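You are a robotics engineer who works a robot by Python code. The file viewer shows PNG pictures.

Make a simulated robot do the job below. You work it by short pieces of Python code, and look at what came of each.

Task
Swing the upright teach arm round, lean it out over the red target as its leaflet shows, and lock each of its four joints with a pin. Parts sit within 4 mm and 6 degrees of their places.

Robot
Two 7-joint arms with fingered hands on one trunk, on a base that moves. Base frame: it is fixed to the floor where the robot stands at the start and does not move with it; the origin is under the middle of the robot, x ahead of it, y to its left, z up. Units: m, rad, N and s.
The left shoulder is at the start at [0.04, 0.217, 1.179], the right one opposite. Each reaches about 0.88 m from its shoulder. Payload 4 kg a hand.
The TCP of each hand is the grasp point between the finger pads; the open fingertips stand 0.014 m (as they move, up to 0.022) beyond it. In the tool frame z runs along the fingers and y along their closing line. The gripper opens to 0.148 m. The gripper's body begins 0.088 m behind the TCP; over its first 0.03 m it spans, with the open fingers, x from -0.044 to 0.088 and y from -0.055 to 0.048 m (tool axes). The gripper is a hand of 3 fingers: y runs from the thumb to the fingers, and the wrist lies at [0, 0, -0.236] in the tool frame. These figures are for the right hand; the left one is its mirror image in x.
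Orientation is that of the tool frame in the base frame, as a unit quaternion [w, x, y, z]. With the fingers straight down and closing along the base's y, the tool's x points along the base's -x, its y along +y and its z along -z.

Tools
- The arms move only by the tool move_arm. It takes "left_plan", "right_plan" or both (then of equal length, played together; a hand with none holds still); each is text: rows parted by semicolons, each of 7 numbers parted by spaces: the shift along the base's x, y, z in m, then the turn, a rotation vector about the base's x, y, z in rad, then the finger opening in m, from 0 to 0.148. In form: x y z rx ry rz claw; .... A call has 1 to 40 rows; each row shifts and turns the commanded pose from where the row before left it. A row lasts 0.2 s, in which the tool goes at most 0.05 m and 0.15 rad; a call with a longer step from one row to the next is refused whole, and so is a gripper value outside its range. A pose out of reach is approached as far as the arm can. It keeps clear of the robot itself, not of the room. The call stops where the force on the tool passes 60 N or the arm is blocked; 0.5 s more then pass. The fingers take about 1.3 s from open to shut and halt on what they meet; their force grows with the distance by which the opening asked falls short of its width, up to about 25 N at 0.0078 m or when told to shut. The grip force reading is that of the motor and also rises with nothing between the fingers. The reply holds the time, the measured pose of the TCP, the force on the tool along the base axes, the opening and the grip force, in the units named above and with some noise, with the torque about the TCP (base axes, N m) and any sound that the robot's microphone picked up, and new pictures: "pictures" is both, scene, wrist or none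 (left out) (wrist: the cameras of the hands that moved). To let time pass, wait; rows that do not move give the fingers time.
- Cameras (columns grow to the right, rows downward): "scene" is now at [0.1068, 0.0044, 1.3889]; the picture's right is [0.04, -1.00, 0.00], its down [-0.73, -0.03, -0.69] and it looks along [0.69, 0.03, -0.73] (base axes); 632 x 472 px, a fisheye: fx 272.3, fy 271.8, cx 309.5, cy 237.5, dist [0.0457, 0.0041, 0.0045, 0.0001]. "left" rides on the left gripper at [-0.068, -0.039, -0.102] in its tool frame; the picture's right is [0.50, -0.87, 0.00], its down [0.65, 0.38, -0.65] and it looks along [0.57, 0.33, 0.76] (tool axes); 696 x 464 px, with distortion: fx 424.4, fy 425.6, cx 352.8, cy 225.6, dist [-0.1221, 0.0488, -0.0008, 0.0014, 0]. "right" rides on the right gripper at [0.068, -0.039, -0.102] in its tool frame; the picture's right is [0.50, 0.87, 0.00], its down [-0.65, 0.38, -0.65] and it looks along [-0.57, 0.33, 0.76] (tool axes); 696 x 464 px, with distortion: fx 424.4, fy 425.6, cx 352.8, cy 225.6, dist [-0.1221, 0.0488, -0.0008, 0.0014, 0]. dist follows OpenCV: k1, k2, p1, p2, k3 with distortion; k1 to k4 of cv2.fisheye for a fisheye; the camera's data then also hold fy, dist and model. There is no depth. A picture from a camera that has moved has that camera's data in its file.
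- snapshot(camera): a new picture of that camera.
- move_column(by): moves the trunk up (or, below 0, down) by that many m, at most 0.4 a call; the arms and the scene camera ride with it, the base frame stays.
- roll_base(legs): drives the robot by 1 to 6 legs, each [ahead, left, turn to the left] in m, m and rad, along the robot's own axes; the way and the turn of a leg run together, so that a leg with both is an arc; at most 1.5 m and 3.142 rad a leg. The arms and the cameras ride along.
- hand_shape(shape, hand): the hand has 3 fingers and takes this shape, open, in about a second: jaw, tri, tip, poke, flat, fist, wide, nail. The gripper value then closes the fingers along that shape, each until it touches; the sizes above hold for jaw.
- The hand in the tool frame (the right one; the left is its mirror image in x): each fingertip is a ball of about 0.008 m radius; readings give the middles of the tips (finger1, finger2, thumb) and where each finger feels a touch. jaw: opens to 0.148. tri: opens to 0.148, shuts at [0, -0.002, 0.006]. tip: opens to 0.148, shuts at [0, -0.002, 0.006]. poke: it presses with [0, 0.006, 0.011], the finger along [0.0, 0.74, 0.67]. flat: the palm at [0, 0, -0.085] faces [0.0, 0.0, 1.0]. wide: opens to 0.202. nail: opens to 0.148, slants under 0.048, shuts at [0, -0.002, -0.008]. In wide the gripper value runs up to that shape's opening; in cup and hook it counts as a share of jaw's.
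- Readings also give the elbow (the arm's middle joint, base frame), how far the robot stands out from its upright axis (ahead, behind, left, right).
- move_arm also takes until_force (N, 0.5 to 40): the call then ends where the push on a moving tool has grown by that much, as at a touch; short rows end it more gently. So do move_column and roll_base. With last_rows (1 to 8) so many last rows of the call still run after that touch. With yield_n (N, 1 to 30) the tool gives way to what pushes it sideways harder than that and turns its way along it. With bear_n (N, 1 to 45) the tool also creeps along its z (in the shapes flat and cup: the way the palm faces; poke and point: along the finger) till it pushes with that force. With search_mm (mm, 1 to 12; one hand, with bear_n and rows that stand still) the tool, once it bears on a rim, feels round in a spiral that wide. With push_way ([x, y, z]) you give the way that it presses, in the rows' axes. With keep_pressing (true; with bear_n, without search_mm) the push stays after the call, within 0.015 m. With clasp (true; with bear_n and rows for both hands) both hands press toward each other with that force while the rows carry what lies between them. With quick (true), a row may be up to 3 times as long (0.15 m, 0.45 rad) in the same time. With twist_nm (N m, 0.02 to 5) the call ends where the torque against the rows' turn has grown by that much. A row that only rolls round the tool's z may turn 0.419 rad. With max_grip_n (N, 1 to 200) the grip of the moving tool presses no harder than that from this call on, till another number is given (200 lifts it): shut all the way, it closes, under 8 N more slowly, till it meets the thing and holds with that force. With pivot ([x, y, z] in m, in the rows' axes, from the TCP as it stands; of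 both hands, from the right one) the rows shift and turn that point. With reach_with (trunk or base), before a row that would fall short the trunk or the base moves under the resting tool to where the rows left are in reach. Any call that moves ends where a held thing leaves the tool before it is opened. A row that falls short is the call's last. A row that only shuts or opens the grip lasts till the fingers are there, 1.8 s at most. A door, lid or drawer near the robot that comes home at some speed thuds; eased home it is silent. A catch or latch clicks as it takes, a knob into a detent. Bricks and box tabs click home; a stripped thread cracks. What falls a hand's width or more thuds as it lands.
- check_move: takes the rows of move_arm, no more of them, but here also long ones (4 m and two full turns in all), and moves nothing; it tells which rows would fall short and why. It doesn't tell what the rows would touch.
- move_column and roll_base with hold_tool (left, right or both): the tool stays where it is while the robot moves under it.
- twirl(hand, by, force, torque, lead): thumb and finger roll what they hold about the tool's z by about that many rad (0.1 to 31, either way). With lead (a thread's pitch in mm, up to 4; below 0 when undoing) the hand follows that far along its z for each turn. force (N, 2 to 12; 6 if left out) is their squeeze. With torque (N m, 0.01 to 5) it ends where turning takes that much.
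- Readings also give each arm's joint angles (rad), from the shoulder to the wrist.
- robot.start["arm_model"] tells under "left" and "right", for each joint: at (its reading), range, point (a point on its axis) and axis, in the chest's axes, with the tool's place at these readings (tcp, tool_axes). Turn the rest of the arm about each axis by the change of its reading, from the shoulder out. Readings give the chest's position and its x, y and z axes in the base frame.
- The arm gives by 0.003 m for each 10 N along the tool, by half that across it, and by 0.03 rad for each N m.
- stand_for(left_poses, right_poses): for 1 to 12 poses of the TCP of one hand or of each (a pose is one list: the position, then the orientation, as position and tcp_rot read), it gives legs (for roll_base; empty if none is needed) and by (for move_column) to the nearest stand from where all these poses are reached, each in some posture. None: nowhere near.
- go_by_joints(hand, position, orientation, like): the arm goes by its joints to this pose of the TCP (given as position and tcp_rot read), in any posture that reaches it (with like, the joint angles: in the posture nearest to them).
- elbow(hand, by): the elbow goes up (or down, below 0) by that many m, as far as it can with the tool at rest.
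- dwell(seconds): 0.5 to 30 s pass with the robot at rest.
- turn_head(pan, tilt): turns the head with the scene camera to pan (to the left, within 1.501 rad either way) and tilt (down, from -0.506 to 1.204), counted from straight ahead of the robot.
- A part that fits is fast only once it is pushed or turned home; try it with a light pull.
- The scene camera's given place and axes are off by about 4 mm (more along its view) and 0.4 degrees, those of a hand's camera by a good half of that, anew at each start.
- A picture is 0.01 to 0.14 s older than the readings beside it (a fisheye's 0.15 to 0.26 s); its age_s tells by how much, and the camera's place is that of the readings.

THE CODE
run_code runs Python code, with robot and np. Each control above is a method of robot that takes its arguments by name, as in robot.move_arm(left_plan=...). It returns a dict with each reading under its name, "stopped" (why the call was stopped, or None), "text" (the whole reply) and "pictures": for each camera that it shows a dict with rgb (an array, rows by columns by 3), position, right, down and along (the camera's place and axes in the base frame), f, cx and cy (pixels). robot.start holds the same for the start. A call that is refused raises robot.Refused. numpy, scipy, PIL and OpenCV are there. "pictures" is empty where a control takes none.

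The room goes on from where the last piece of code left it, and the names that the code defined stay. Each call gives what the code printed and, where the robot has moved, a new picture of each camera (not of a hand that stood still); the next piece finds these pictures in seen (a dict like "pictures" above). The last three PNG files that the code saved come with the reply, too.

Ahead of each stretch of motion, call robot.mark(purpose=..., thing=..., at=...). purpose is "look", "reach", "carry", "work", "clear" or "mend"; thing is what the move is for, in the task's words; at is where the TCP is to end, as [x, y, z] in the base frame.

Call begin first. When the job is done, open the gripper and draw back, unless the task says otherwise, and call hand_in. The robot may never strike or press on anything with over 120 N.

Request:
begin()

```text
The code runs in /workdir/runs/start0.
time_s: 0.0
left_position: [0.3874, 0.2368, 1.1233]
left_tcp_rot: [0.0, 0.0, 1.0, -0.001]
left_wrist_force: [0.3, 0.4, -0.5]
left_wrist_torque: [0.05, 0.0, 0.03]
left_opening: 0.1481
left_gripper_force: 0.1
left_shape: jaw
left_fingertips: [[-0.0708, 0.0409, 0.0057], [0.0707, 0.0408, 0.0061], [-0.0001, -0.0816, 0.0055]]
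left_joint angles: [1.937, 0.883, -1.403, 2.072, -2.0, 2.327, -1.162]
left_elbow: [0.2743, 0.4796, 1.2737]
right_position: [0.3789, -0.0592, 1.1536]
right_tcp_rot: [-0.001, 0.0, 1.0, 0.0]
right_wrist_force: [0.4, 0.1, -0.2]
right_wrist_torque: [0.0, -0.04, 0.0]
right_opening: 0.1478
right_gripper_force: 0.2
right_shape: jaw
right_fingertips: [[0.0707, 0.0409, 0.0053], [-0.0713, 0.0414, 0.0061], [-0.0005, -0.0821, 0.0059]]
right_joint angles: [1.916, 0.384, -1.278, 1.918, -1.969, 2.325, 2.358]
right_elbow: [0.3683, -0.3264, 1.3068]
trunk travel left (down, up): [-0.35, 0.156]
robot x, y, heading: [-0.0014, -0.0022, 0.0]
stands out: [0.481, 0.276, 0.549, 0.392]
chest position: [0.0046, 0.0014, 1.1787]
chest axes: [[1.0, 0.0, -0.0042], [0.0, 1.0, -0.0009], [0.0042, 0.0009, 1.0]]
head pan, tilt: [0.04, 0.81]
at 0 s; pictures: scene, right, left
```

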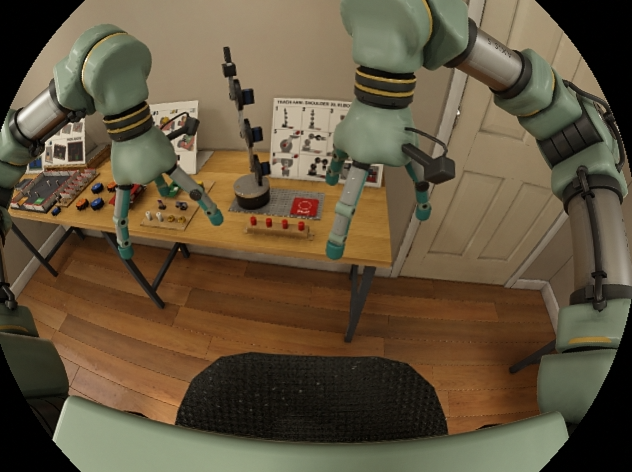

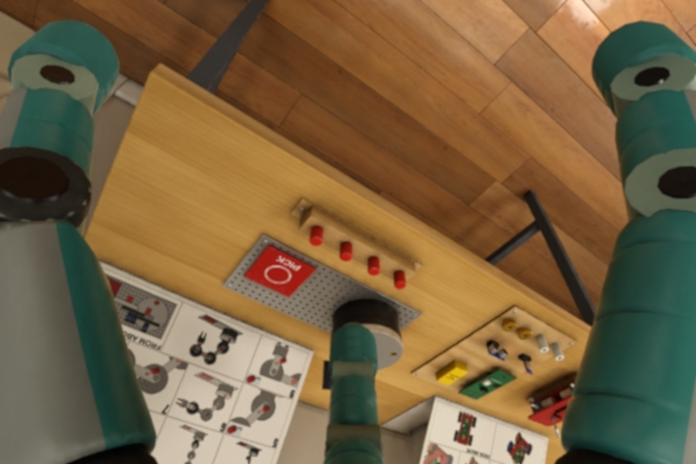

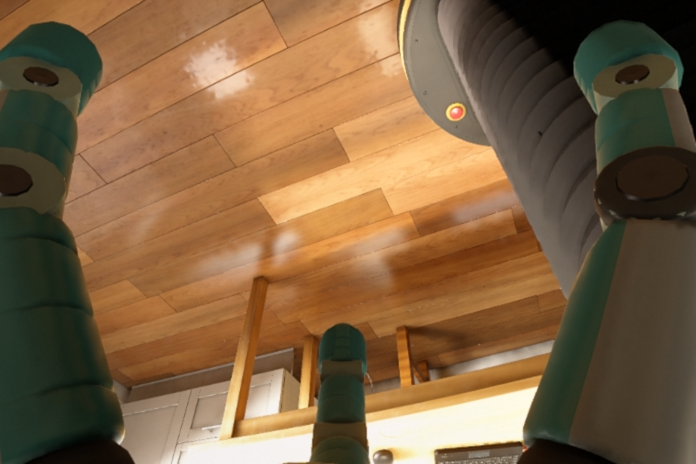

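```python
from PIL import Image
import cv2, json
print(robot.start.keys())
p=robot.start['pictures']
for k in p:
    print(k,{a:(b if a!='rgb' else b.shape) for a,b in p[k].items()})
def up(img,box,s,name):
    x0,y0,x1,y1=box
    im=Image.fromarray(img[y0:y1,x0:x1]).resize((int((x1-x0)*s),int((y1-y0)*s)),Image.LANCZOS); im.save(name)
up(p['scene']['rgb'],(190,30,410,270),4.5,'a.png')
up(p['right']['rgb'],(80,180,460,464),3,'b.png')
print(robot.start['arm_model'])
```

```text
dict_keys(['stopped', 'text', 'time_s', 'left_position', 'left_tcp_rot', 'left_wrist_force', 'left_wrist_torque', 'left_opening', 'left_gripper_force', 'left_shape', 'left_fingertips', 'left_joint angles', 'left_elbow', 'right_position', 'right_tcp_rot', 'right_wrist_force', 'right_wrist_torque', 'right_opening', 'right_gripper_force', 'right_shape', 'right_fingertips', 'right_joint angles', 'right_elbow', 'trunk travel left (down, up)', 'robot x, y, heading', 'stands out', 'chest position', 'chest axes', 'head pan, tilt', 'pictures', 'arm_model'])
scene {'position': array([0.1068, 0.0044, 1.3889]), 'right': array([ 3.950e-02, -9.992e-01,  7.000e-04]), 'down': array([-0.7269, -0.0292, -0.6861]), 'along': array([ 0.6856,  0.0266, -0.7275]), 'f': 272.3, 'cx': 309.5, 'cy': 237.5, 'fy': 271.8, 'dist': array([0.0457, 0.0041, 0.0045, 0.0001]), 'model': 'fisheye', 'age_s': 0.192, 'rgb': (472, 632, 3)}
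right {'position': array([ 0.3107, -0.0998,  1.2566]), 'right': array([-0.4995,  0.8663, -0.0012]), 'down': array([0.6563, 0.3794, 0.6521]), 'along': array([ 0.5654,  0.3249, -0.7581]), 'f': 424.4, 'cx': 352.8, 'cy': 225.6, 'fy': 425.6, 'dist': array([-0.1221,  0.0488, -0.0008,  0.0014,  0.    ]), 'model': 'radial', 'age_s': 0.132, 'rgb': (464, 696, 3)}
left {'position': array([0.4551, 0.1957, 1.2253]), 'right': array([-0.5012, -0.8654,  0.0022]), 'down': array([-0.6543,  0.3806,  0.6534]), 'along': array([-0.5663,  0.3261, -0.757 ]), 'f': 424.4, 'cx': 352.8, 'cy': 225.6, 'fy': 425.6, 'dist': array([-0.1221,  0.0488, -0.0008,  0.0014,  0.    ]), 'model': 'radial', 'age_s': 0.109, 'rgb': (464, 696, 3)}
{'left': {'at': [1.93714, 0.88349, -1.40394, 2.07205, -1.99927, 2.32652, -1.16239], 'range': [[-1.15192, 2.96706], [-0.40143, 2.56563], [-2.56563, 2.56563], [0.03491, 2.51327], [-2.86234, 2.86234], [-2.86234, 2.86234], [-3.00197, 3.00197]], 'point': [[0.035, 0.1454, 0.0011], [0.035, 0.2155, 0.0012], [0.0998, 0.3002, 0.0264], [0.2706, 0.479, 0.0983], [0.321, 0.4085, 0.1342], [0.375, 0.2347, 0.1846], [0.3755, 0.2346, 0.1296]], 'axis': [[0.0, -1.0, -0.0009], [-0.3622, -0.0008, 0.9321], [-0.5913, -0.7728, -0.2304], [0.4768, -0.1046, -0.8728], [-0.2862, 0.9203, -0.2666], [0.34, 0.7948, 0.5027], [-0.008, 0.0002, 1.0]], 'slides': [False, False, False, False, False, False, False], 'tcp': [0.3769, 0.2346, -0.0511], 'tool_axes': [[-1.0, 0.0001, -0.008], [0.0001, 1.0, -0.0002], [0.008, -0.0002, -1.0]]}, 'right': {'at': [1.9169, 0.3845, -1.27671, 1.91899, -1.96943, 2.3253, 2.35811], 'range': [[-1.15192, 2.96706], [-0.40143, 2.56563], [-2.56563, 2.56563], [0.03491, 2.51327], [-2.86234, 2.86234], [-2.86234, 2.86234], [-3.00197, 3.00197]], 'point': [[0.035, -0.1474, 0.0008], [0.035, -0.2176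, 0.0008], [0.1304, -0.2587, 0.0356], [0.3602, -0.328, 0.1288], [0.3807, -0.244, 0.1653], [0.3668, -0.0624, 0.2152], [0.3672, -0.0623, 0.1602]], 'axis': [[0.0, -1.0, -0.0009], [0.3432, 0.0008, -0.9393], [0.8707, -0.3754, 0.3178], [-0.4306, -0.2694, 0.8614], [-0.0736, 0.9617, 0.264], [-0.6099, 0.6117, -0.5038], [0.0071, 0.0011, -1.0]], 'slides': [False, False, False, False, False, False, False], 'tcp': [0.3684, -0.0621, -0.0205], 'tool_axes': [[-1.0, 0.0, -0.0071], [0.0, 1.0, 0.0011], [0.0071, 0.0011, -1.0]]}}
at 0 s; pictures: a.png, b.png
```

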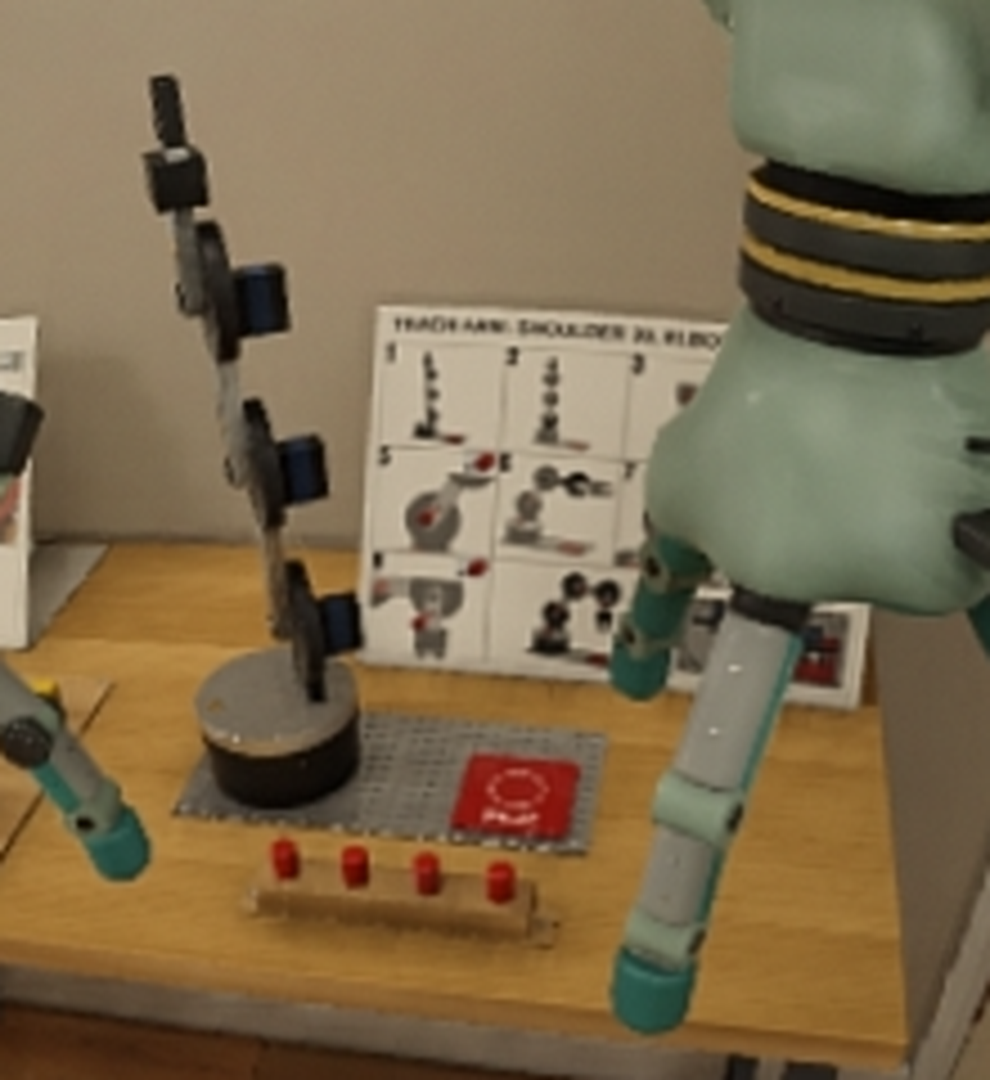

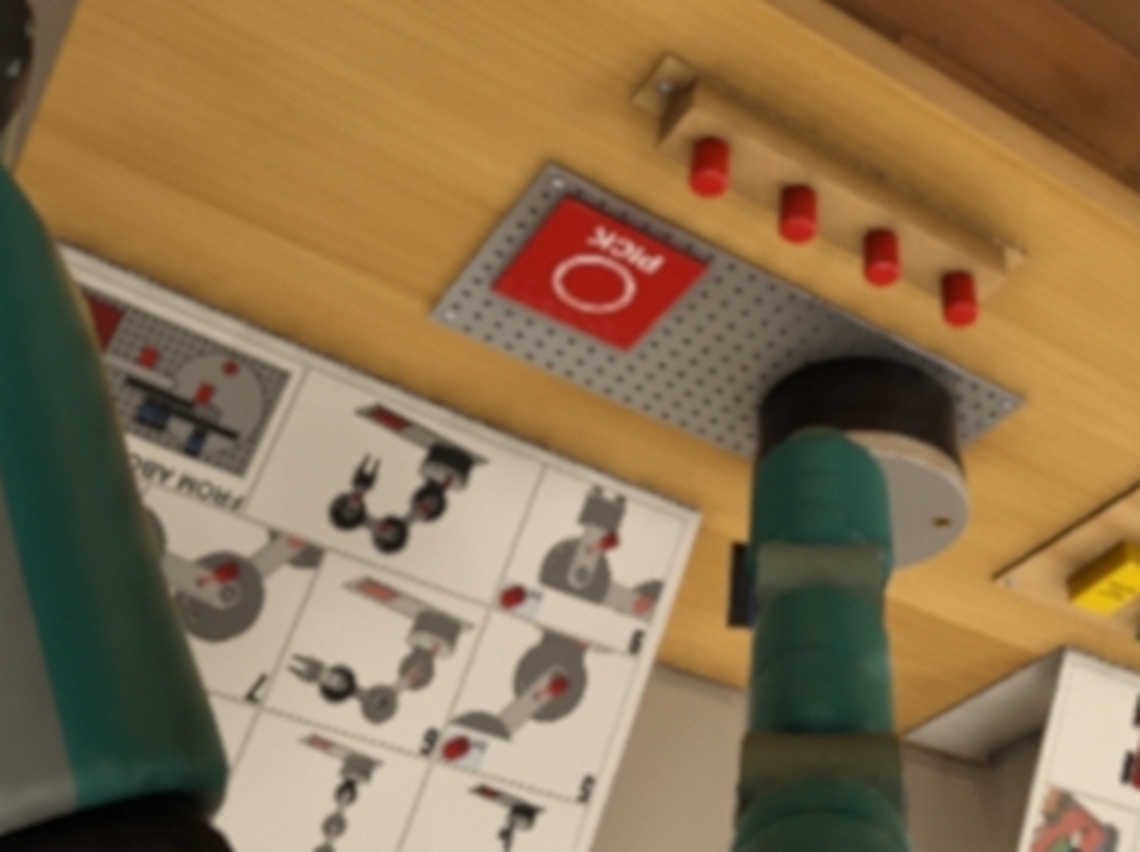

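```python
from scipy.spatial.transform import Rotation as Rot
def Rc(c):
    R=np.array([c['right'],c['down'],c['along']],float)
    u,s,vt=np.linalg.svd(R); return u@vt
def Kc(c): return np.array([[c['f'],0,c['cx']],[0,c.get('fy',c['f']),c['cy']],[0,0,1.]])
def ray(c,uv):
    pt=np.array(uv,float).reshape(-1,1,2)
    if c['model']=='fisheye': n=cv2.fisheye.undistortPoints(pt,Kc(c),np.array(c['dist'],float))
    else: n=cv2.undistortPointsIter(pt,Kc(c),np.array(c['dist'],float),None,None,(3,100,1e-9))
    n=n.reshape(-1,2); d=np.c_[n,np.ones(len(n))]@Rc(c); d/=np.linalg.norm(d,axis=1)[:,None]
    return d[0] if np.ndim(uv)==1 else d
def proj(c,P):
    Q=(np.array(P,float).reshape(-1,3)-c['position'])@Rc(c).T
    if c['model']=='fisheye':
        r=np.hypot(Q[:,0],Q[:,1]); th=np.arctan2(r,Q[:,2]); k=c['dist']
        td=th*(1+k[0]*th**2+k[1]*th**4+k[2]*th**6+k[3]*th**8)
        o=np.c_[c['f']*td*Q[:,0]/np.maximum(r,1e-12)+c['cx'],c['fy']*td*Q[:,1]/np.maximum(r,1e-12)+c['cy']]
    else:
        o=cv2.projectPoints(Q.reshape(-1,1,3),np.zeros(3),np.zeros(3),Kc(c),np.array(c['dist'],float))[0].reshape(-1,2)
    return o[0] if np.ndim(P)==1 else o
def tri(obs):
    A=np.zeros((3,3));b=np.zeros(3)
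    for c,uv in obs:
        d=ray(c,uv);M=np.eye(3)-np.outer(d,d);A+=M;b+=M@c['position']
    P=np.linalg.solve(A,b)
    return P,[np.round(proj(c,P)-np.array(uv),1) for c,uv in obs]
def onz(c,uv,z):
    d=ray(c,uv); return c['position']+d*(z-c['position'][2])/d[2]
def onplane(c,uv,p0,n):
    d=ray(c,uv); return c['position']+d*(np.dot(np.array(p0)-c['position'],n)/np.dot(d,n))
np.set_printoptions(precision=4,suppress=True,linewidth=150)
S0=p['scene'];R0=p['right']
a=lambda x,y:(190+(x+.5)/4.5-.5,30+(y+.5)/4.5-.5)
b=lambda x,y:(80+(x+.5)/3-.5,180+(y+.5)/3-.5)
for n,(u,v) in dict(pin1=((284,848),(960,313)),pin2=((354,855),(882,272)),pin3=((427,862),(798,228)),pin4=((500,870),(709,182)),
   plFR=((586,852),(551,165)),plBR=((607,733),(431,316)),plFL=((174,812),(1025,402)),tgt=((517,788),(594,284)),hole=((215,706),(941,521)),leafBL=((360,662),(700,513)),tabFR=((905,1045),((160-80)*3,(65-180)*3))).items():
    print(n,tri([(S0,a(*u)),(R0,b(*v))]))
```

```text
pin1 (array([0.6842, 0.1938, 0.847 ]), [array([0.4, 1.4]), array([-0.1,  3. ])])
pin2 (array([0.6787, 0.1458, 0.847 ]), [array([0.5, 1.5]), array([-0. ,  3.3])])
pin3 (array([0.672 , 0.0969, 0.8485]), [array([0.6, 1.5]), array([0.1, 3.5])])
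pin4 (array([0.6675, 0.0495, 0.8476]), [array([0.7, 1.5]), array([0.2, 3.5])])
plFR (array([ 0.7346, -0.0059,  0.8031]), [array([0.7, 1.4]), array([0.3, 3.4])])
plBR (array([ 0.8879, -0.0204,  0.791 ]), [array([0.4, 1.4]), array([-0.3,  3.2])])
plFL (array([0.7709, 0.3028, 0.8014]), [array([0.3, 1.2]), array([-0.2,  2.5])])
tgt (array([0.8083, 0.047 , 0.7978]), [array([0.5, 1.4]), array([-0.1,  3.2])])
hole (array([0.8209, 0.272 , 0.863 ]), [array([0.1, 1.2]), array([-0.4,  2.4])])
leafBL (array([0.9767, 0.1925, 0.7968]), [array([0.1, 1. ]), array([-0.5,  2.1])])
tabFR (array([ 0.5225, -0.1867,  0.8655]), [array([1.6, 0.6]), array([3.5, 3.7])])
at 0 s; pictures: none, as the robot has not moved
```

```python
def snap(cam,n=1):
    acc=None
    for i in range(n):
        r=robot.snapshot(camera=cam); c=r['pictures'][cam]
        acc=c['rgb'].astype(float) if acc is None else acc+c['rgb']
    c=dict(c); c['rgb']=np.clip(acc/n+.5,0,255).astype(np.uint8); return c
S0=snap('scene',6);R0=snap('right',6)
def view(c,target,fov_w,size=(1000,800),upv=(0,0,1),name=None,interp=cv2.INTER_CUBIC):
    # virtual pinhole looking at the target, fov_w = width in m at the target
    t=np.array(target,float)-c['position'];D=np.linalg.norm(t);z=t/D
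    x=np.cross(z,upv);x/=np.linalg.norm(x);y=np.cross(z,x)
    f=size[0]*D/fov_w
    v=dict(position=c['position'],right=x,down=y,along=z,f=f,fy=f,cx=(size[0]-1)/2,cy=(size[1]-1)/2,dist=np.zeros(5),model='radial')
    U,V=np.meshgrid(np.arange(size[0]),np.arange(size[1]))
    d=((U-v['cx'])/f)[...,None]*x+((V-v['cy'])/f)[...,None]*y+z
    uv=proj(c,d.reshape(-1,3)+c['position']).reshape(size[1],size[0],2).astype(np.float32)
    v['rgb']=cv2.remap(c['rgb'],uv[...,0],uv[...,1],interp)
    if name: Image.fromarray(v['rgb']).save(name)
    return v
view(S0,(0.85,0.18,1.0),0.7,(1100,1100),name='a.png')
view(R0,(0.97,0.05,0.87),0.5,(1200,800),name='b.png')
print(S0['position'],R0['position'])
```

```text
[0.1068 0.0044 1.3889] [ 0.3107 -0.0998  1.2566]
at 0 s; pictures: a.png, b.png
```

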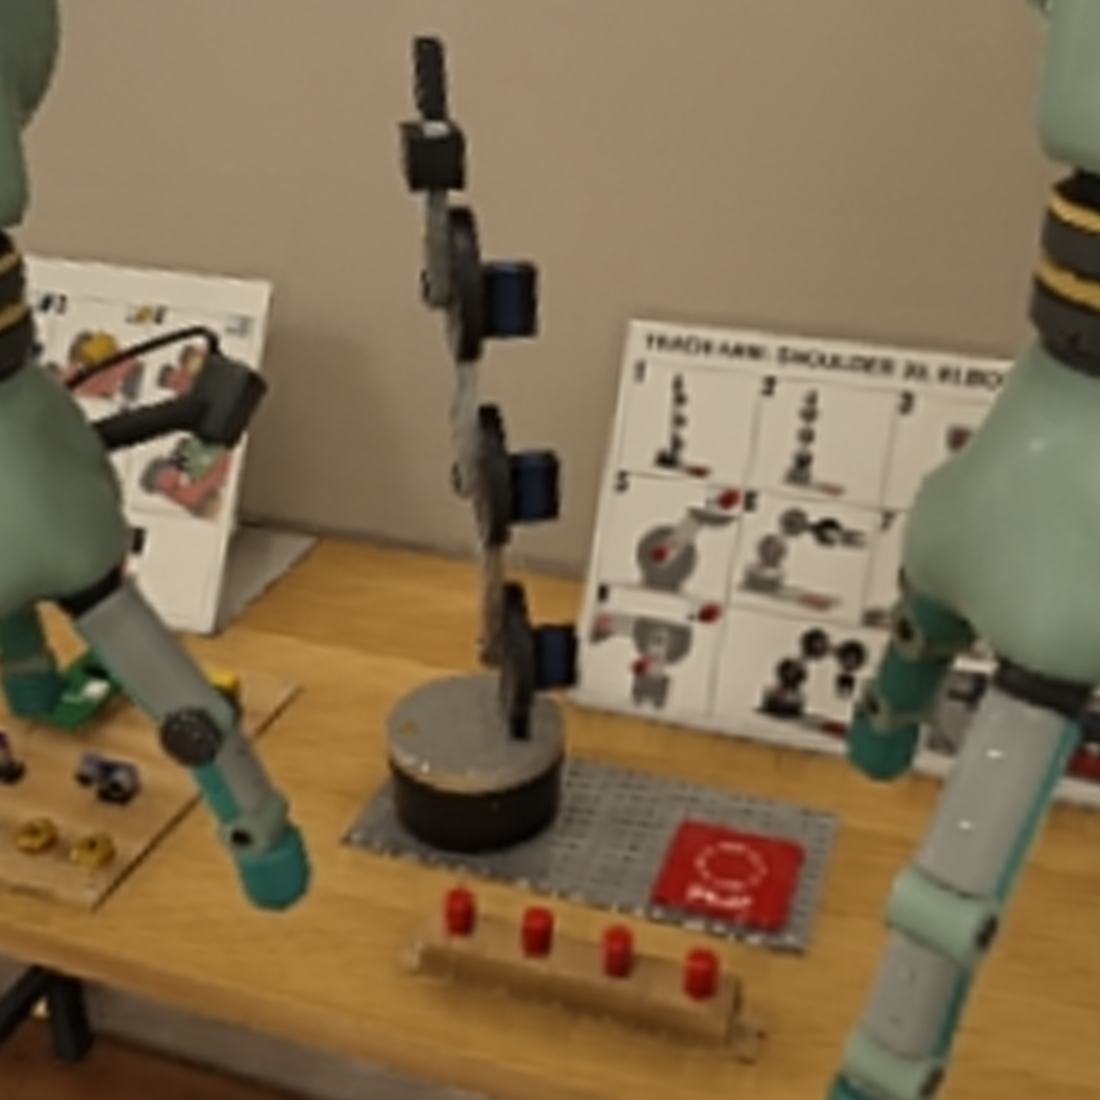

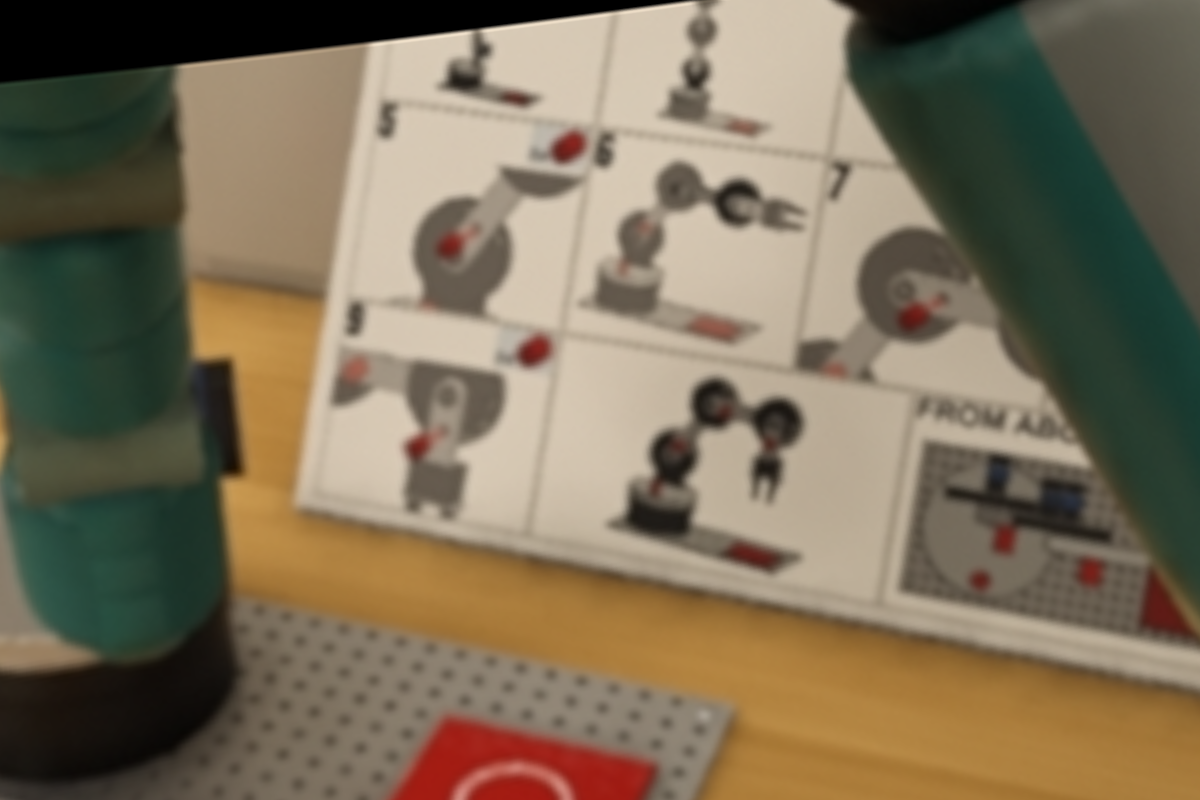

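```python
zt=0.79
for uv in [(390,263),(300,255),(200,241),(100,224),(30,214)]:
    print(uv,onz(S0,uv,zt))
print('R corner',onz(R0,(160,65),zt), onz(R0,(580,322),zt))
for n,u in dict(plFR=(586,852),plBR=(607,733),plFL=(174,812),tgt=(517,788),lBL=(360,662),lBR=(858,708)).items(): print(n,onz(S0,a(*u),zt))
for n,u in dict(plFR=(551,165),plBR=(431,316),plFL=(1025,402),tgt=(594,284)).items(): print(n,onz(R0,b(*u),zt))
V=view(S0,(0.85,0.18,1.0),0.7,(1100,1100))
for n,u in dict(top=(428,40),blk=(432,155),wr=(428,288),el=(457,478),sh=(487,652),tt=(476,722)).items(): print(n,onplane(V,u,(0.85,0.23,0),(0.993,-0.117,0)))
def quat(R):
    q=Rot.from_matrix(R).as_quat(); return [q[3],q[0],q[1],q[2]]
def Rq(q): return Rot.from_quat([q[1],q[2],q[3],q[0]]).as_matrix()
def frame(z,y):
    z=np.array(z,float);z/=np.linalg.norm(z);y=np.array(y,float);y=y-z*(y@z);y/=np.linalg.norm(y)
    return np.c_[np.cross(y,z),y,z]
n=np.array([0.993,-0.117,0]);l=np.array([0.117,0.993,0]);Z=np.array([0,0,1.])
L=[list((0.68,0.1,0.84))+quat(frame(-Z,l)),list((0.81,0.21,0.95))+quat(frame(n,l)),list((0.80,0.05,1.0))+quat(frame(n,l)),list((0.85,0.25,1.04))+quat(frame(-l,n))]
Rr=[list((0.68,0.19,0.84))+quat(frame(-Z+.6*n,l)),list((0.85,0.2,1.04))+quat(frame(l-.5*Z,-n)),list((0.83,0.05,1.1))+quat(frame(-Z,-n))]
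print(robot.stand_for(left_poses=L,right_poses=Rr))
```

```text
(390, 263) [ 0.5804 -0.207   0.79  ]
(300, 255) [0.6014 0.0507 0.79  ]
(200, 241) [0.6424 0.3682 0.79  ]
(100, 224) [0.7105 0.8391 0.79  ]
(30, 214) [0.7757 1.4142 0.79  ]
R corner [ 0.5612 -0.2077  0.79  ] [0.6519 0.5904 0.79  ]
plFR [ 0.7552 -0.0039  0.79  ]
plBR [ 0.8976 -0.0191  0.79  ]
plFL [0.7902 0.3114 0.79  ]
tgt [0.8251 0.0495 0.79  ]
lBL [0.9938 0.1961 0.79  ]
lBR [ 0.9466 -0.2322  0.79  ]
plFR [ 0.7407 -0.0062  0.79  ]
plBR [ 0.881  -0.0224  0.79  ]
plFL [0.7765 0.3089 0.79  ]
tgt [0.8096 0.0467 0.79  ]
top [0.8522 0.2487 1.3031]
blk [0.8522 0.249  1.2418]
wr [0.8529 0.2549 1.1642]
el [0.8512 0.2403 1.043 ]
sh [0.8492 0.2228 0.9184]
tt [0.8503 0.2323 0.8598]
{'stopped': None, 'text': 'legs: [[0.375, 0.075, 0.0]]\nby: 0.0', 'legs': [[0.375, 0.075, 0.0]], 'by': 0.0, 'pictures': {}}
at 0 s; pictures: scene
```

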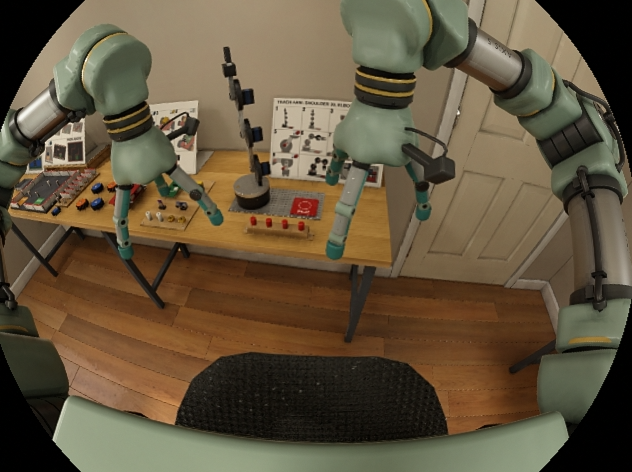

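```python
robot.mark(purpose="reach",thing="teach arm",at=[0.66,0.36,1.12])
r=robot.roll_base(legs=[[0.24,0.185,-0.117]])
print(r['text'])
S1=snap('scene',6);R1=snap('right',6);L1=snap('left',2)
view(S1,(0.85,0.18,1.03),0.7,(1100,1100),name='a.png')
Image.fromarray(R1['rgb']).resize((1392,928),Image.LANCZOS).rotate(180).save('b.png')
```

```text
time_s: 2.3
left_position: [0.662, 0.3579, 1.1242]
left_tcp_rot: [0.0, 0.059, 0.998, 0.0]
left_wrist_force: [0.2, -0.4, -0.7]
left_wrist_torque: [0.01, -0.01, -0.04]
left_opening: 0.1481
left_gripper_force: 0.1
left_shape: jaw
left_fingertips: [[-0.0708, 0.0409, 0.0057], [0.0707, 0.0408, 0.0061], [-0.0001, -0.0816, 0.0055]]
left_joint angles: [1.937, 0.883, -1.401, 2.075, -1.997, 2.327, -1.159]
left_elbow: [0.584, 0.6137, 1.2753]
right_position: [0.6188, 0.0642, 1.1549]
right_tcp_rot: [0.0, 0.059, 0.998, 0.001]
right_wrist_force: [0.0, 0.1, 0.8]
right_wrist_torque: [-0.01, -0.03, 0.02]
right_opening: 0.1478
right_gripper_force: 0.0
right_shape: jaw
right_fingertips: [[0.0707, 0.0409, 0.0053], [-0.0713, 0.0414, 0.0061], [-0.0005, -0.0821, 0.0059]]
right_joint angles: [1.918, 0.386, -1.274, 1.923, -1.967, 2.327, 2.36]
right_elbow: [0.5767, -0.1978, 1.3024]
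trunk travel left (down, up): [-0.35, 0.156]
robot x, y, heading: [0.25, 0.1676, -0.119]
stands out: [0.478, 0.276, 0.547, 0.394]
chest position: [0.2553, 0.1693, 1.1785]
chest axes: [[0.9931, -0.117, -0.0024], [0.117, 0.9931, 0.0006], [0.0023, -0.0008, 1.0]]
head pan, tilt: [0.04, 0.81]
at 2 s; pictures: scene, right, left, a.png, b.png
```

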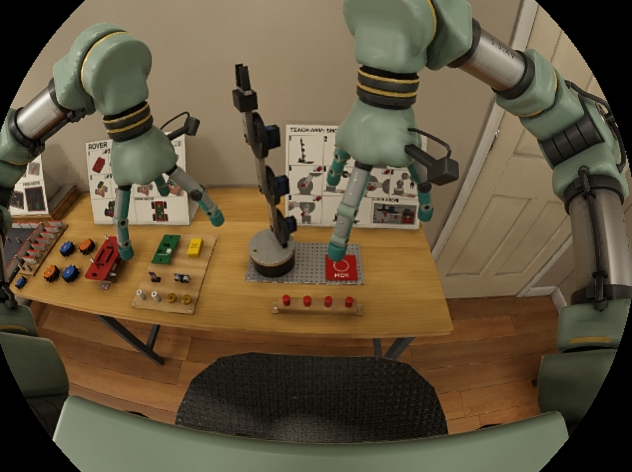

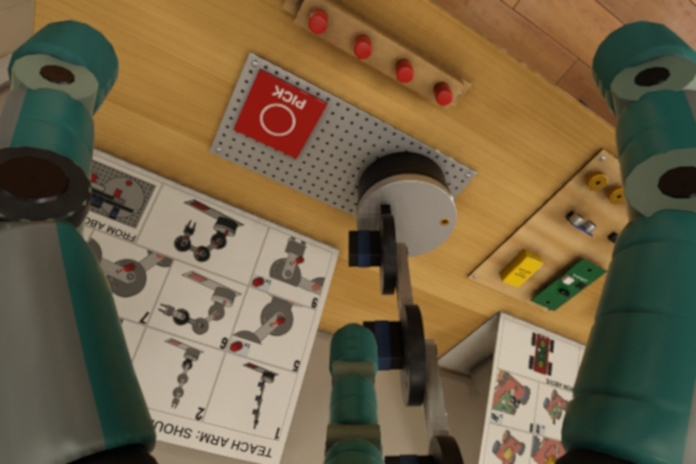

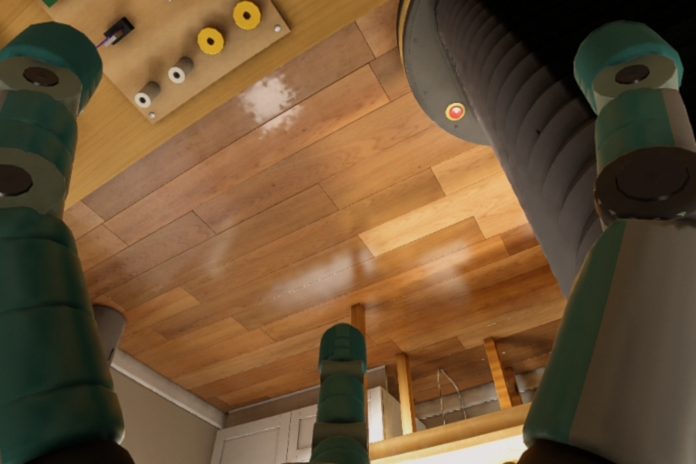

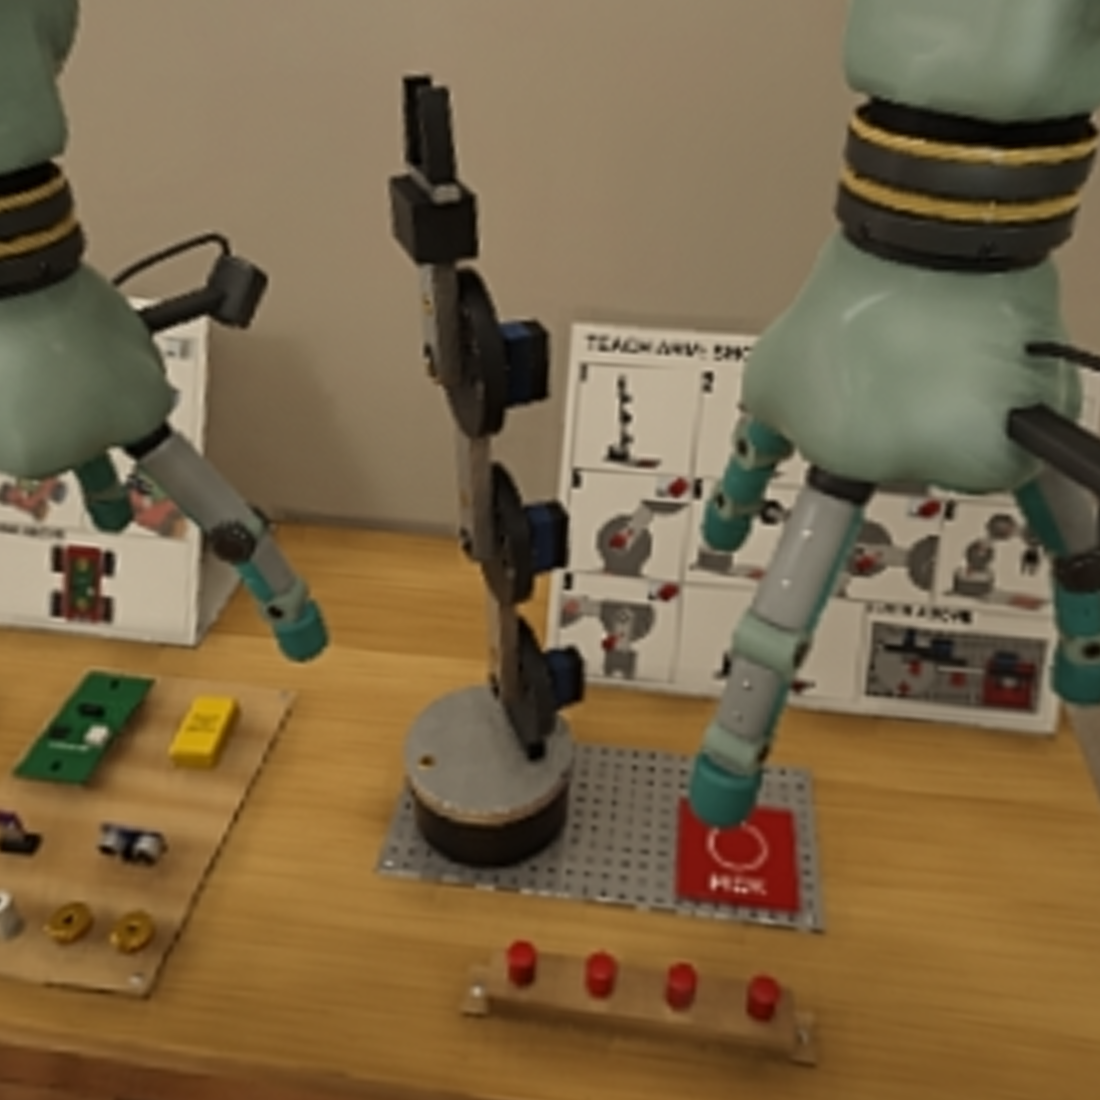

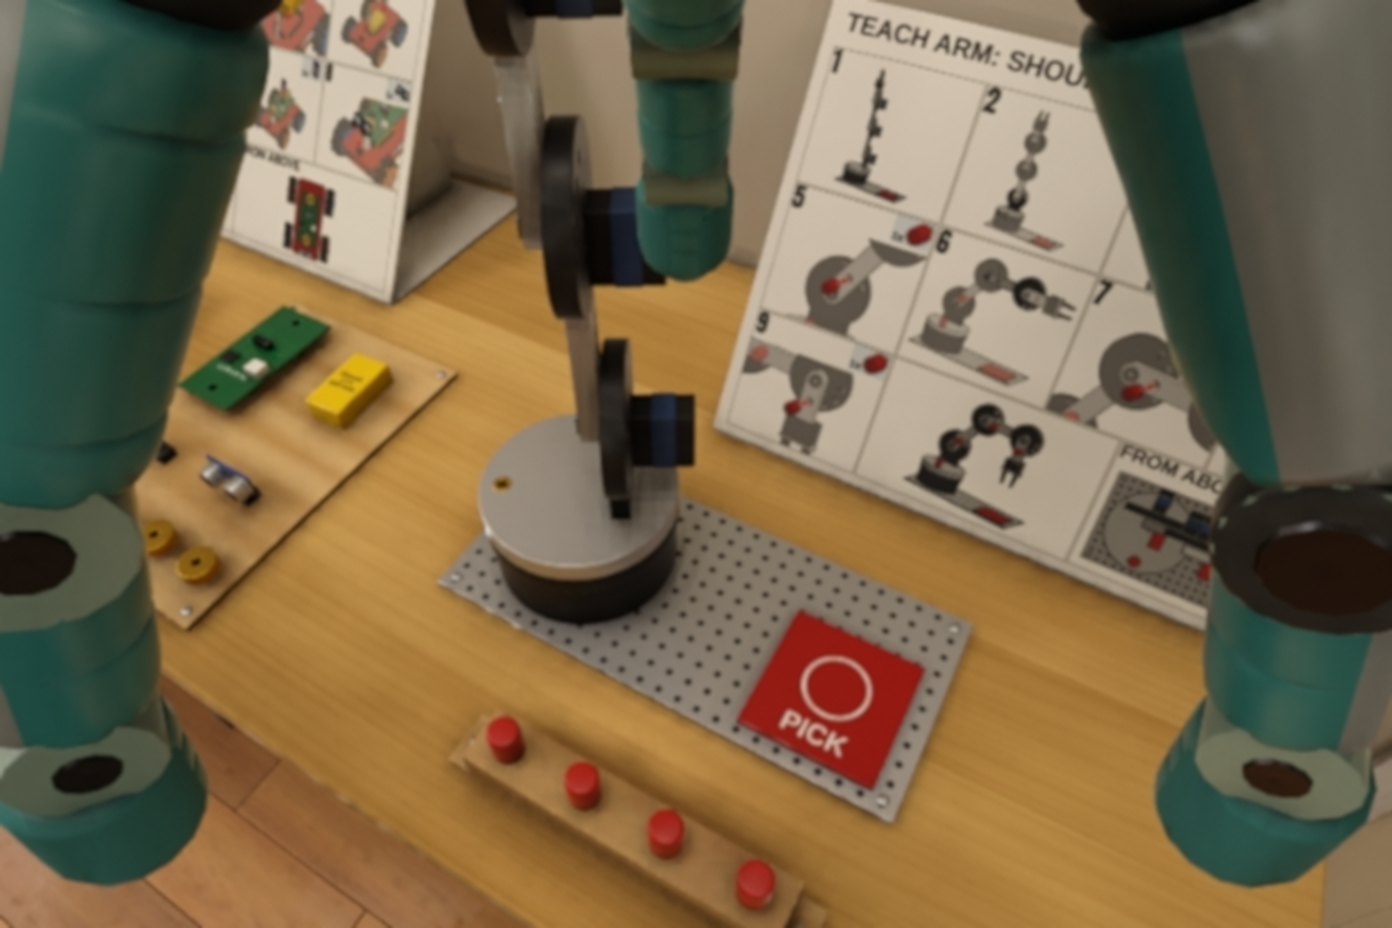

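```python
from PIL import ImageDraw
def zoom(c,box,s,name,grid=10,gain=1.0,gamma=1.0,marks=None):
    x0,y0,x1,y1=box
    im=c['rgb'][y0:y1,x0:x1].astype(float)/255
    im=(np.clip(im*gain,0,1)**gamma*255).astype(np.uint8)
    im=Image.fromarray(im).resize((int((x1-x0)*s),int((y1-y0)*s)),Image.BICUBIC)
    d=ImageDraw.Draw(im)
    if grid:
        for x in range((x0//grid+1)*grid,x1,grid):
            X=(x-x0+.5)*s-.5; d.line([(X,0),(X,8)],fill=(0,255,255)); d.text((X-8,9),str(x),fill=(0,255,255))
        for y in range((y0//grid+1)*grid,y1,grid):
            Y=(y-y0+.5)*s-.5; d.line([(0,Y),(8,Y)],fill=(0,255,255)); d.text((10,Y-5),str(y),fill=(0,255,255))
    if marks is not None:
        for u in np.array(marks).reshape(-1,2):
            X=(u[0]-x0+.5)*s-.5;Y=(u[1]-y0+.5)*s-.5; d.ellipse([X-1.5,Y-1.5,X+1.5,Y+1.5],fill=(0,255,0))
    im.save(name)
    return lambda X,Y:(x0+(X+.5)/s-.5,y0+(Y+.5)/s-.5)
zR=zoom(R1,(200,0,490,270),4.5,'a.png',20,gamma=.8)
zS=zoom(S1,(220,170,380,325),8,'b.png',gamma=.8)
zR2=zoom(R1,(320,190,490,464),4.5,'c.png',20,gamma=.6)
```

```text
at 2 s; pictures: a.png, b.png, c.png
```

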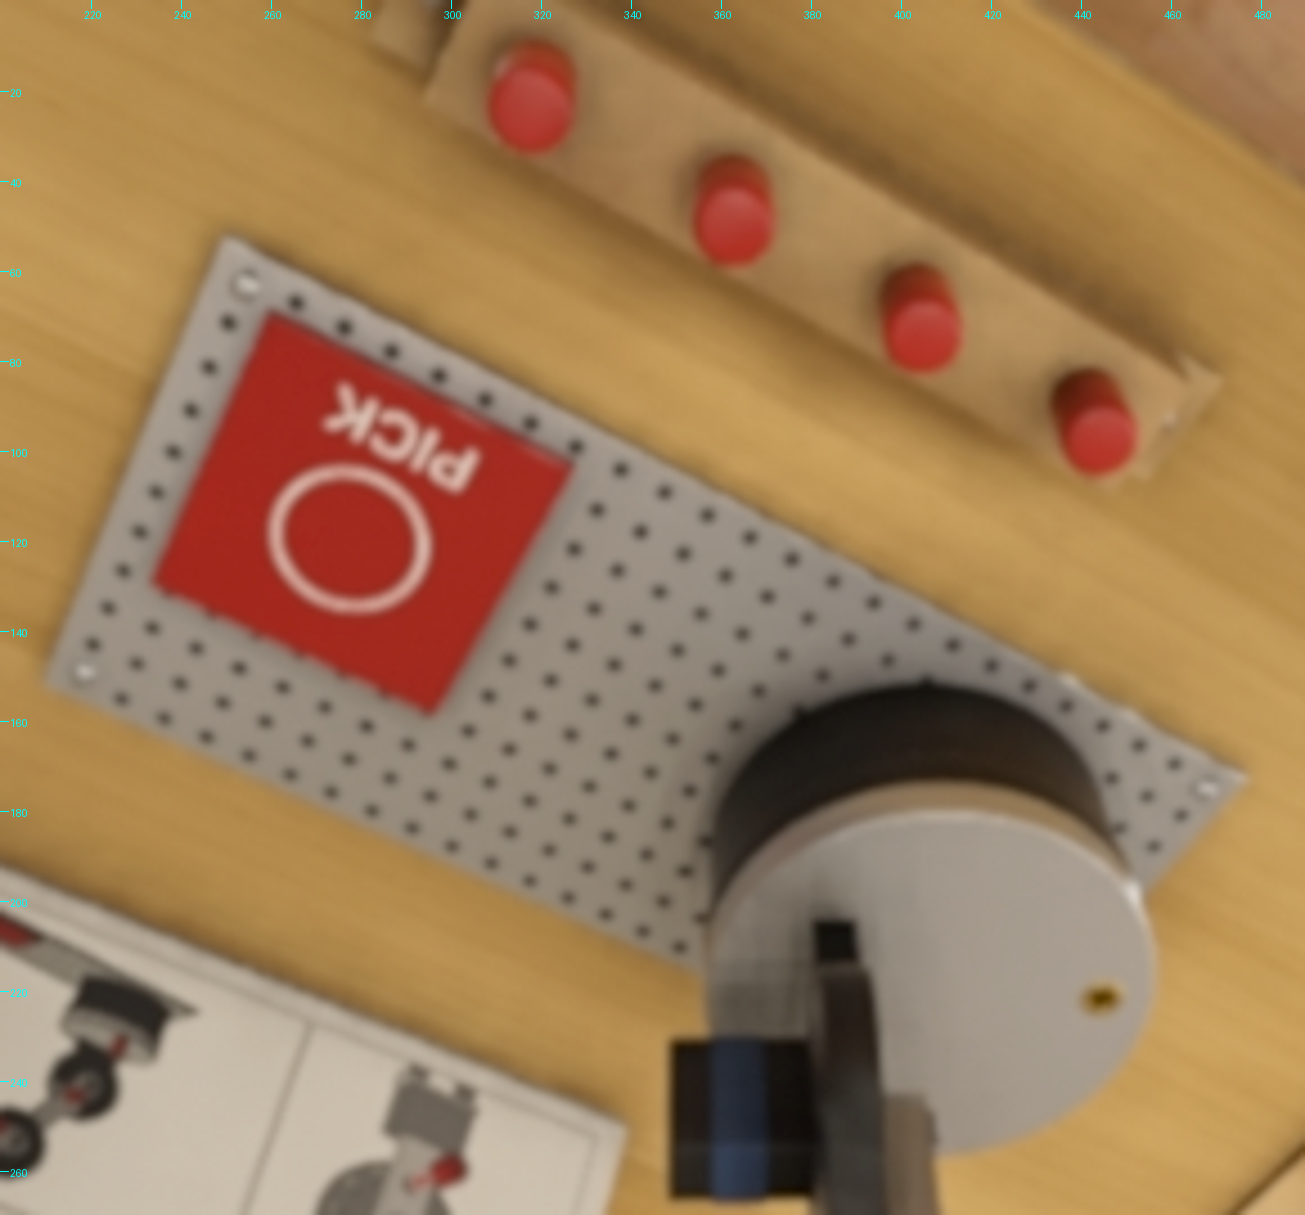

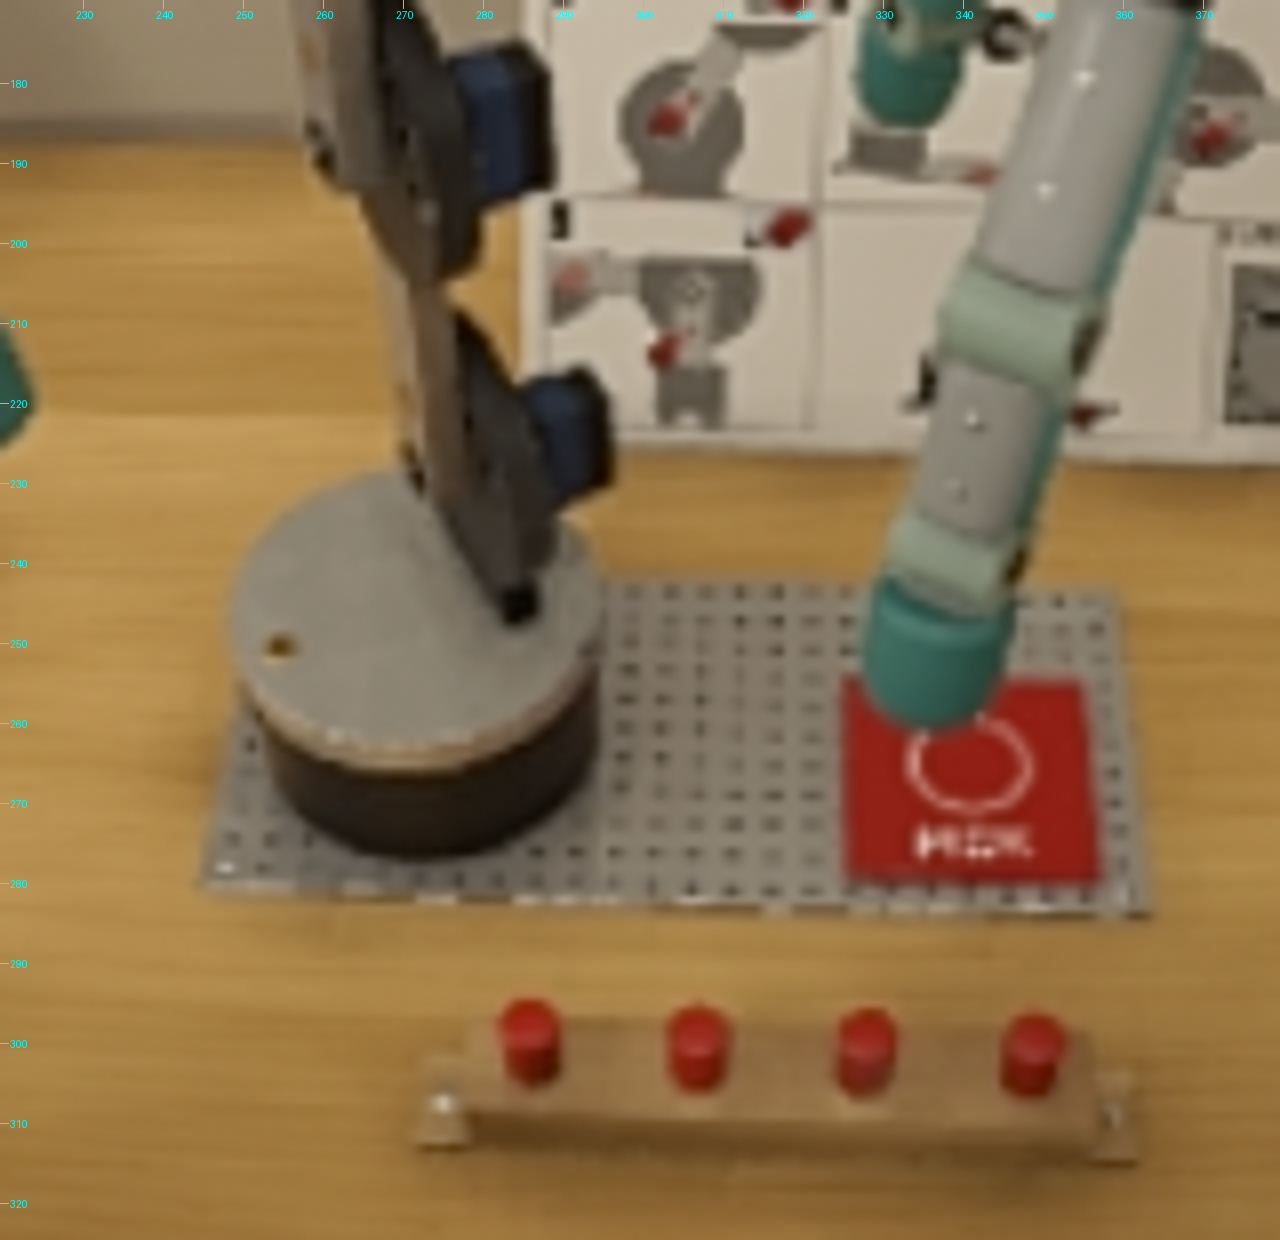

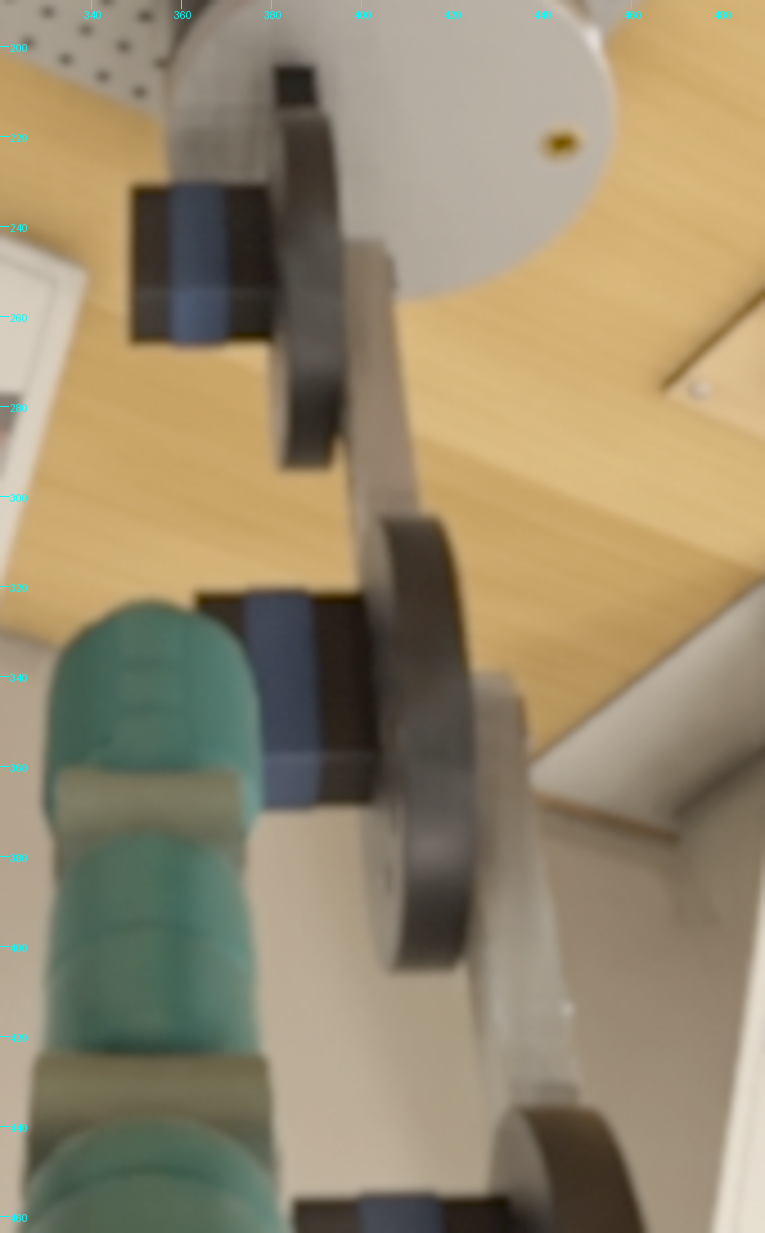

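```python
from scipy.optimize import least_squares
z0=zoom(R0,(210,190,430,380),5.5,'a.png',20,gamma=.8)
z1=zoom(S0,(220,150,330,245),11,'b.png',10,gamma=.8)
pts={'pin1':[(R1,zR(1098,438)),(S1,zS(529,1022))],
'pin2':[(R1,zR(922,335)),(S1,zS(698,1028))],
'pin3':[(R1,zR(735,226)),(S1,zS(868,1032))],
'pin4':[(R1,zR(531,110)),(S1,zS(1036,1036))],
'tgt':[(R1,zR(349,539)),(S1,zS(970,764))],
'hole':[(R1,zR(1101,998)),(S1,zS(280,646))],
'tFR':[(R1,zR(270,310)),(S1,zS(1101,880))],
'tFL':[(R1,zR(576,462)),(S1,zS(845,879))],
'tBR':[(R1,zR(150,583)),(S1,zS(1082,681))],
'tBL':[(R1,zR(432,716)),(S1,zS(841,677))],
'pFL':[(R1,zR(1249,777)),(S1,zS(203,884))],
'pFR':[(R1,zR(226,234)),(S1,zS(1152,910))],
'pBR':[(R1,zR(44,682)),(S1,zS(1117,592))]}
for k,o in pts.items(): print(k,tri(o))
```

```text
pin1 (array([0.6742, 0.1877, 0.8572]), [array([0.8, 3.5]), array([1. , 1.2])])
pin2 (array([0.6685, 0.1405, 0.8585]), [array([1. , 3.3]), array([1., 1.])])
pin3 (array([0.6619, 0.0936, 0.8617]), [array([1.2, 3. ]), array([1. , 0.8])])
pin4 (array([0.6563, 0.047 , 0.8623]), [array([1.4, 2.9]), array([1. , 0.7])])
tgt (array([0.7831, 0.0428, 0.8214]), [array([1.1, 2.9]), array([0.9, 0.9])])
hole (array([0.8041, 0.2628, 0.8746]), [array([0.2, 3.3]), array([0.6, 1.4])])
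tFR (array([0.7323, 0.0085, 0.8238]), [array([1.5, 2.8]), array([1. , 0.7])])
tFL (array([0.7437, 0.0885, 0.8172]), [array([1.1, 3.2]), array([1., 1.])])
tBR (array([ 0.8138, -0.0008,  0.8229]), [array([1.3, 3. ]), array([1. , 0.9])])
tBL (array([0.8315, 0.0797, 0.8111]), [array([0.8, 3.1]), array([0.9, 1.1])])
pFL (array([0.7573, 0.2948, 0.8143]), [array([0.4, 2.9]), array([0.7, 1.2])])
pFR (array([ 0.7184, -0.0054,  0.8255]), [array([1.8, 3. ]), array([1.1, 0.7])])
pBR (array([ 0.8536, -0.0208,  0.8225]), [array([1.1, 2.7]), array([0.8, 0.9])])
at 2 s; pictures: a.png, b.png
```

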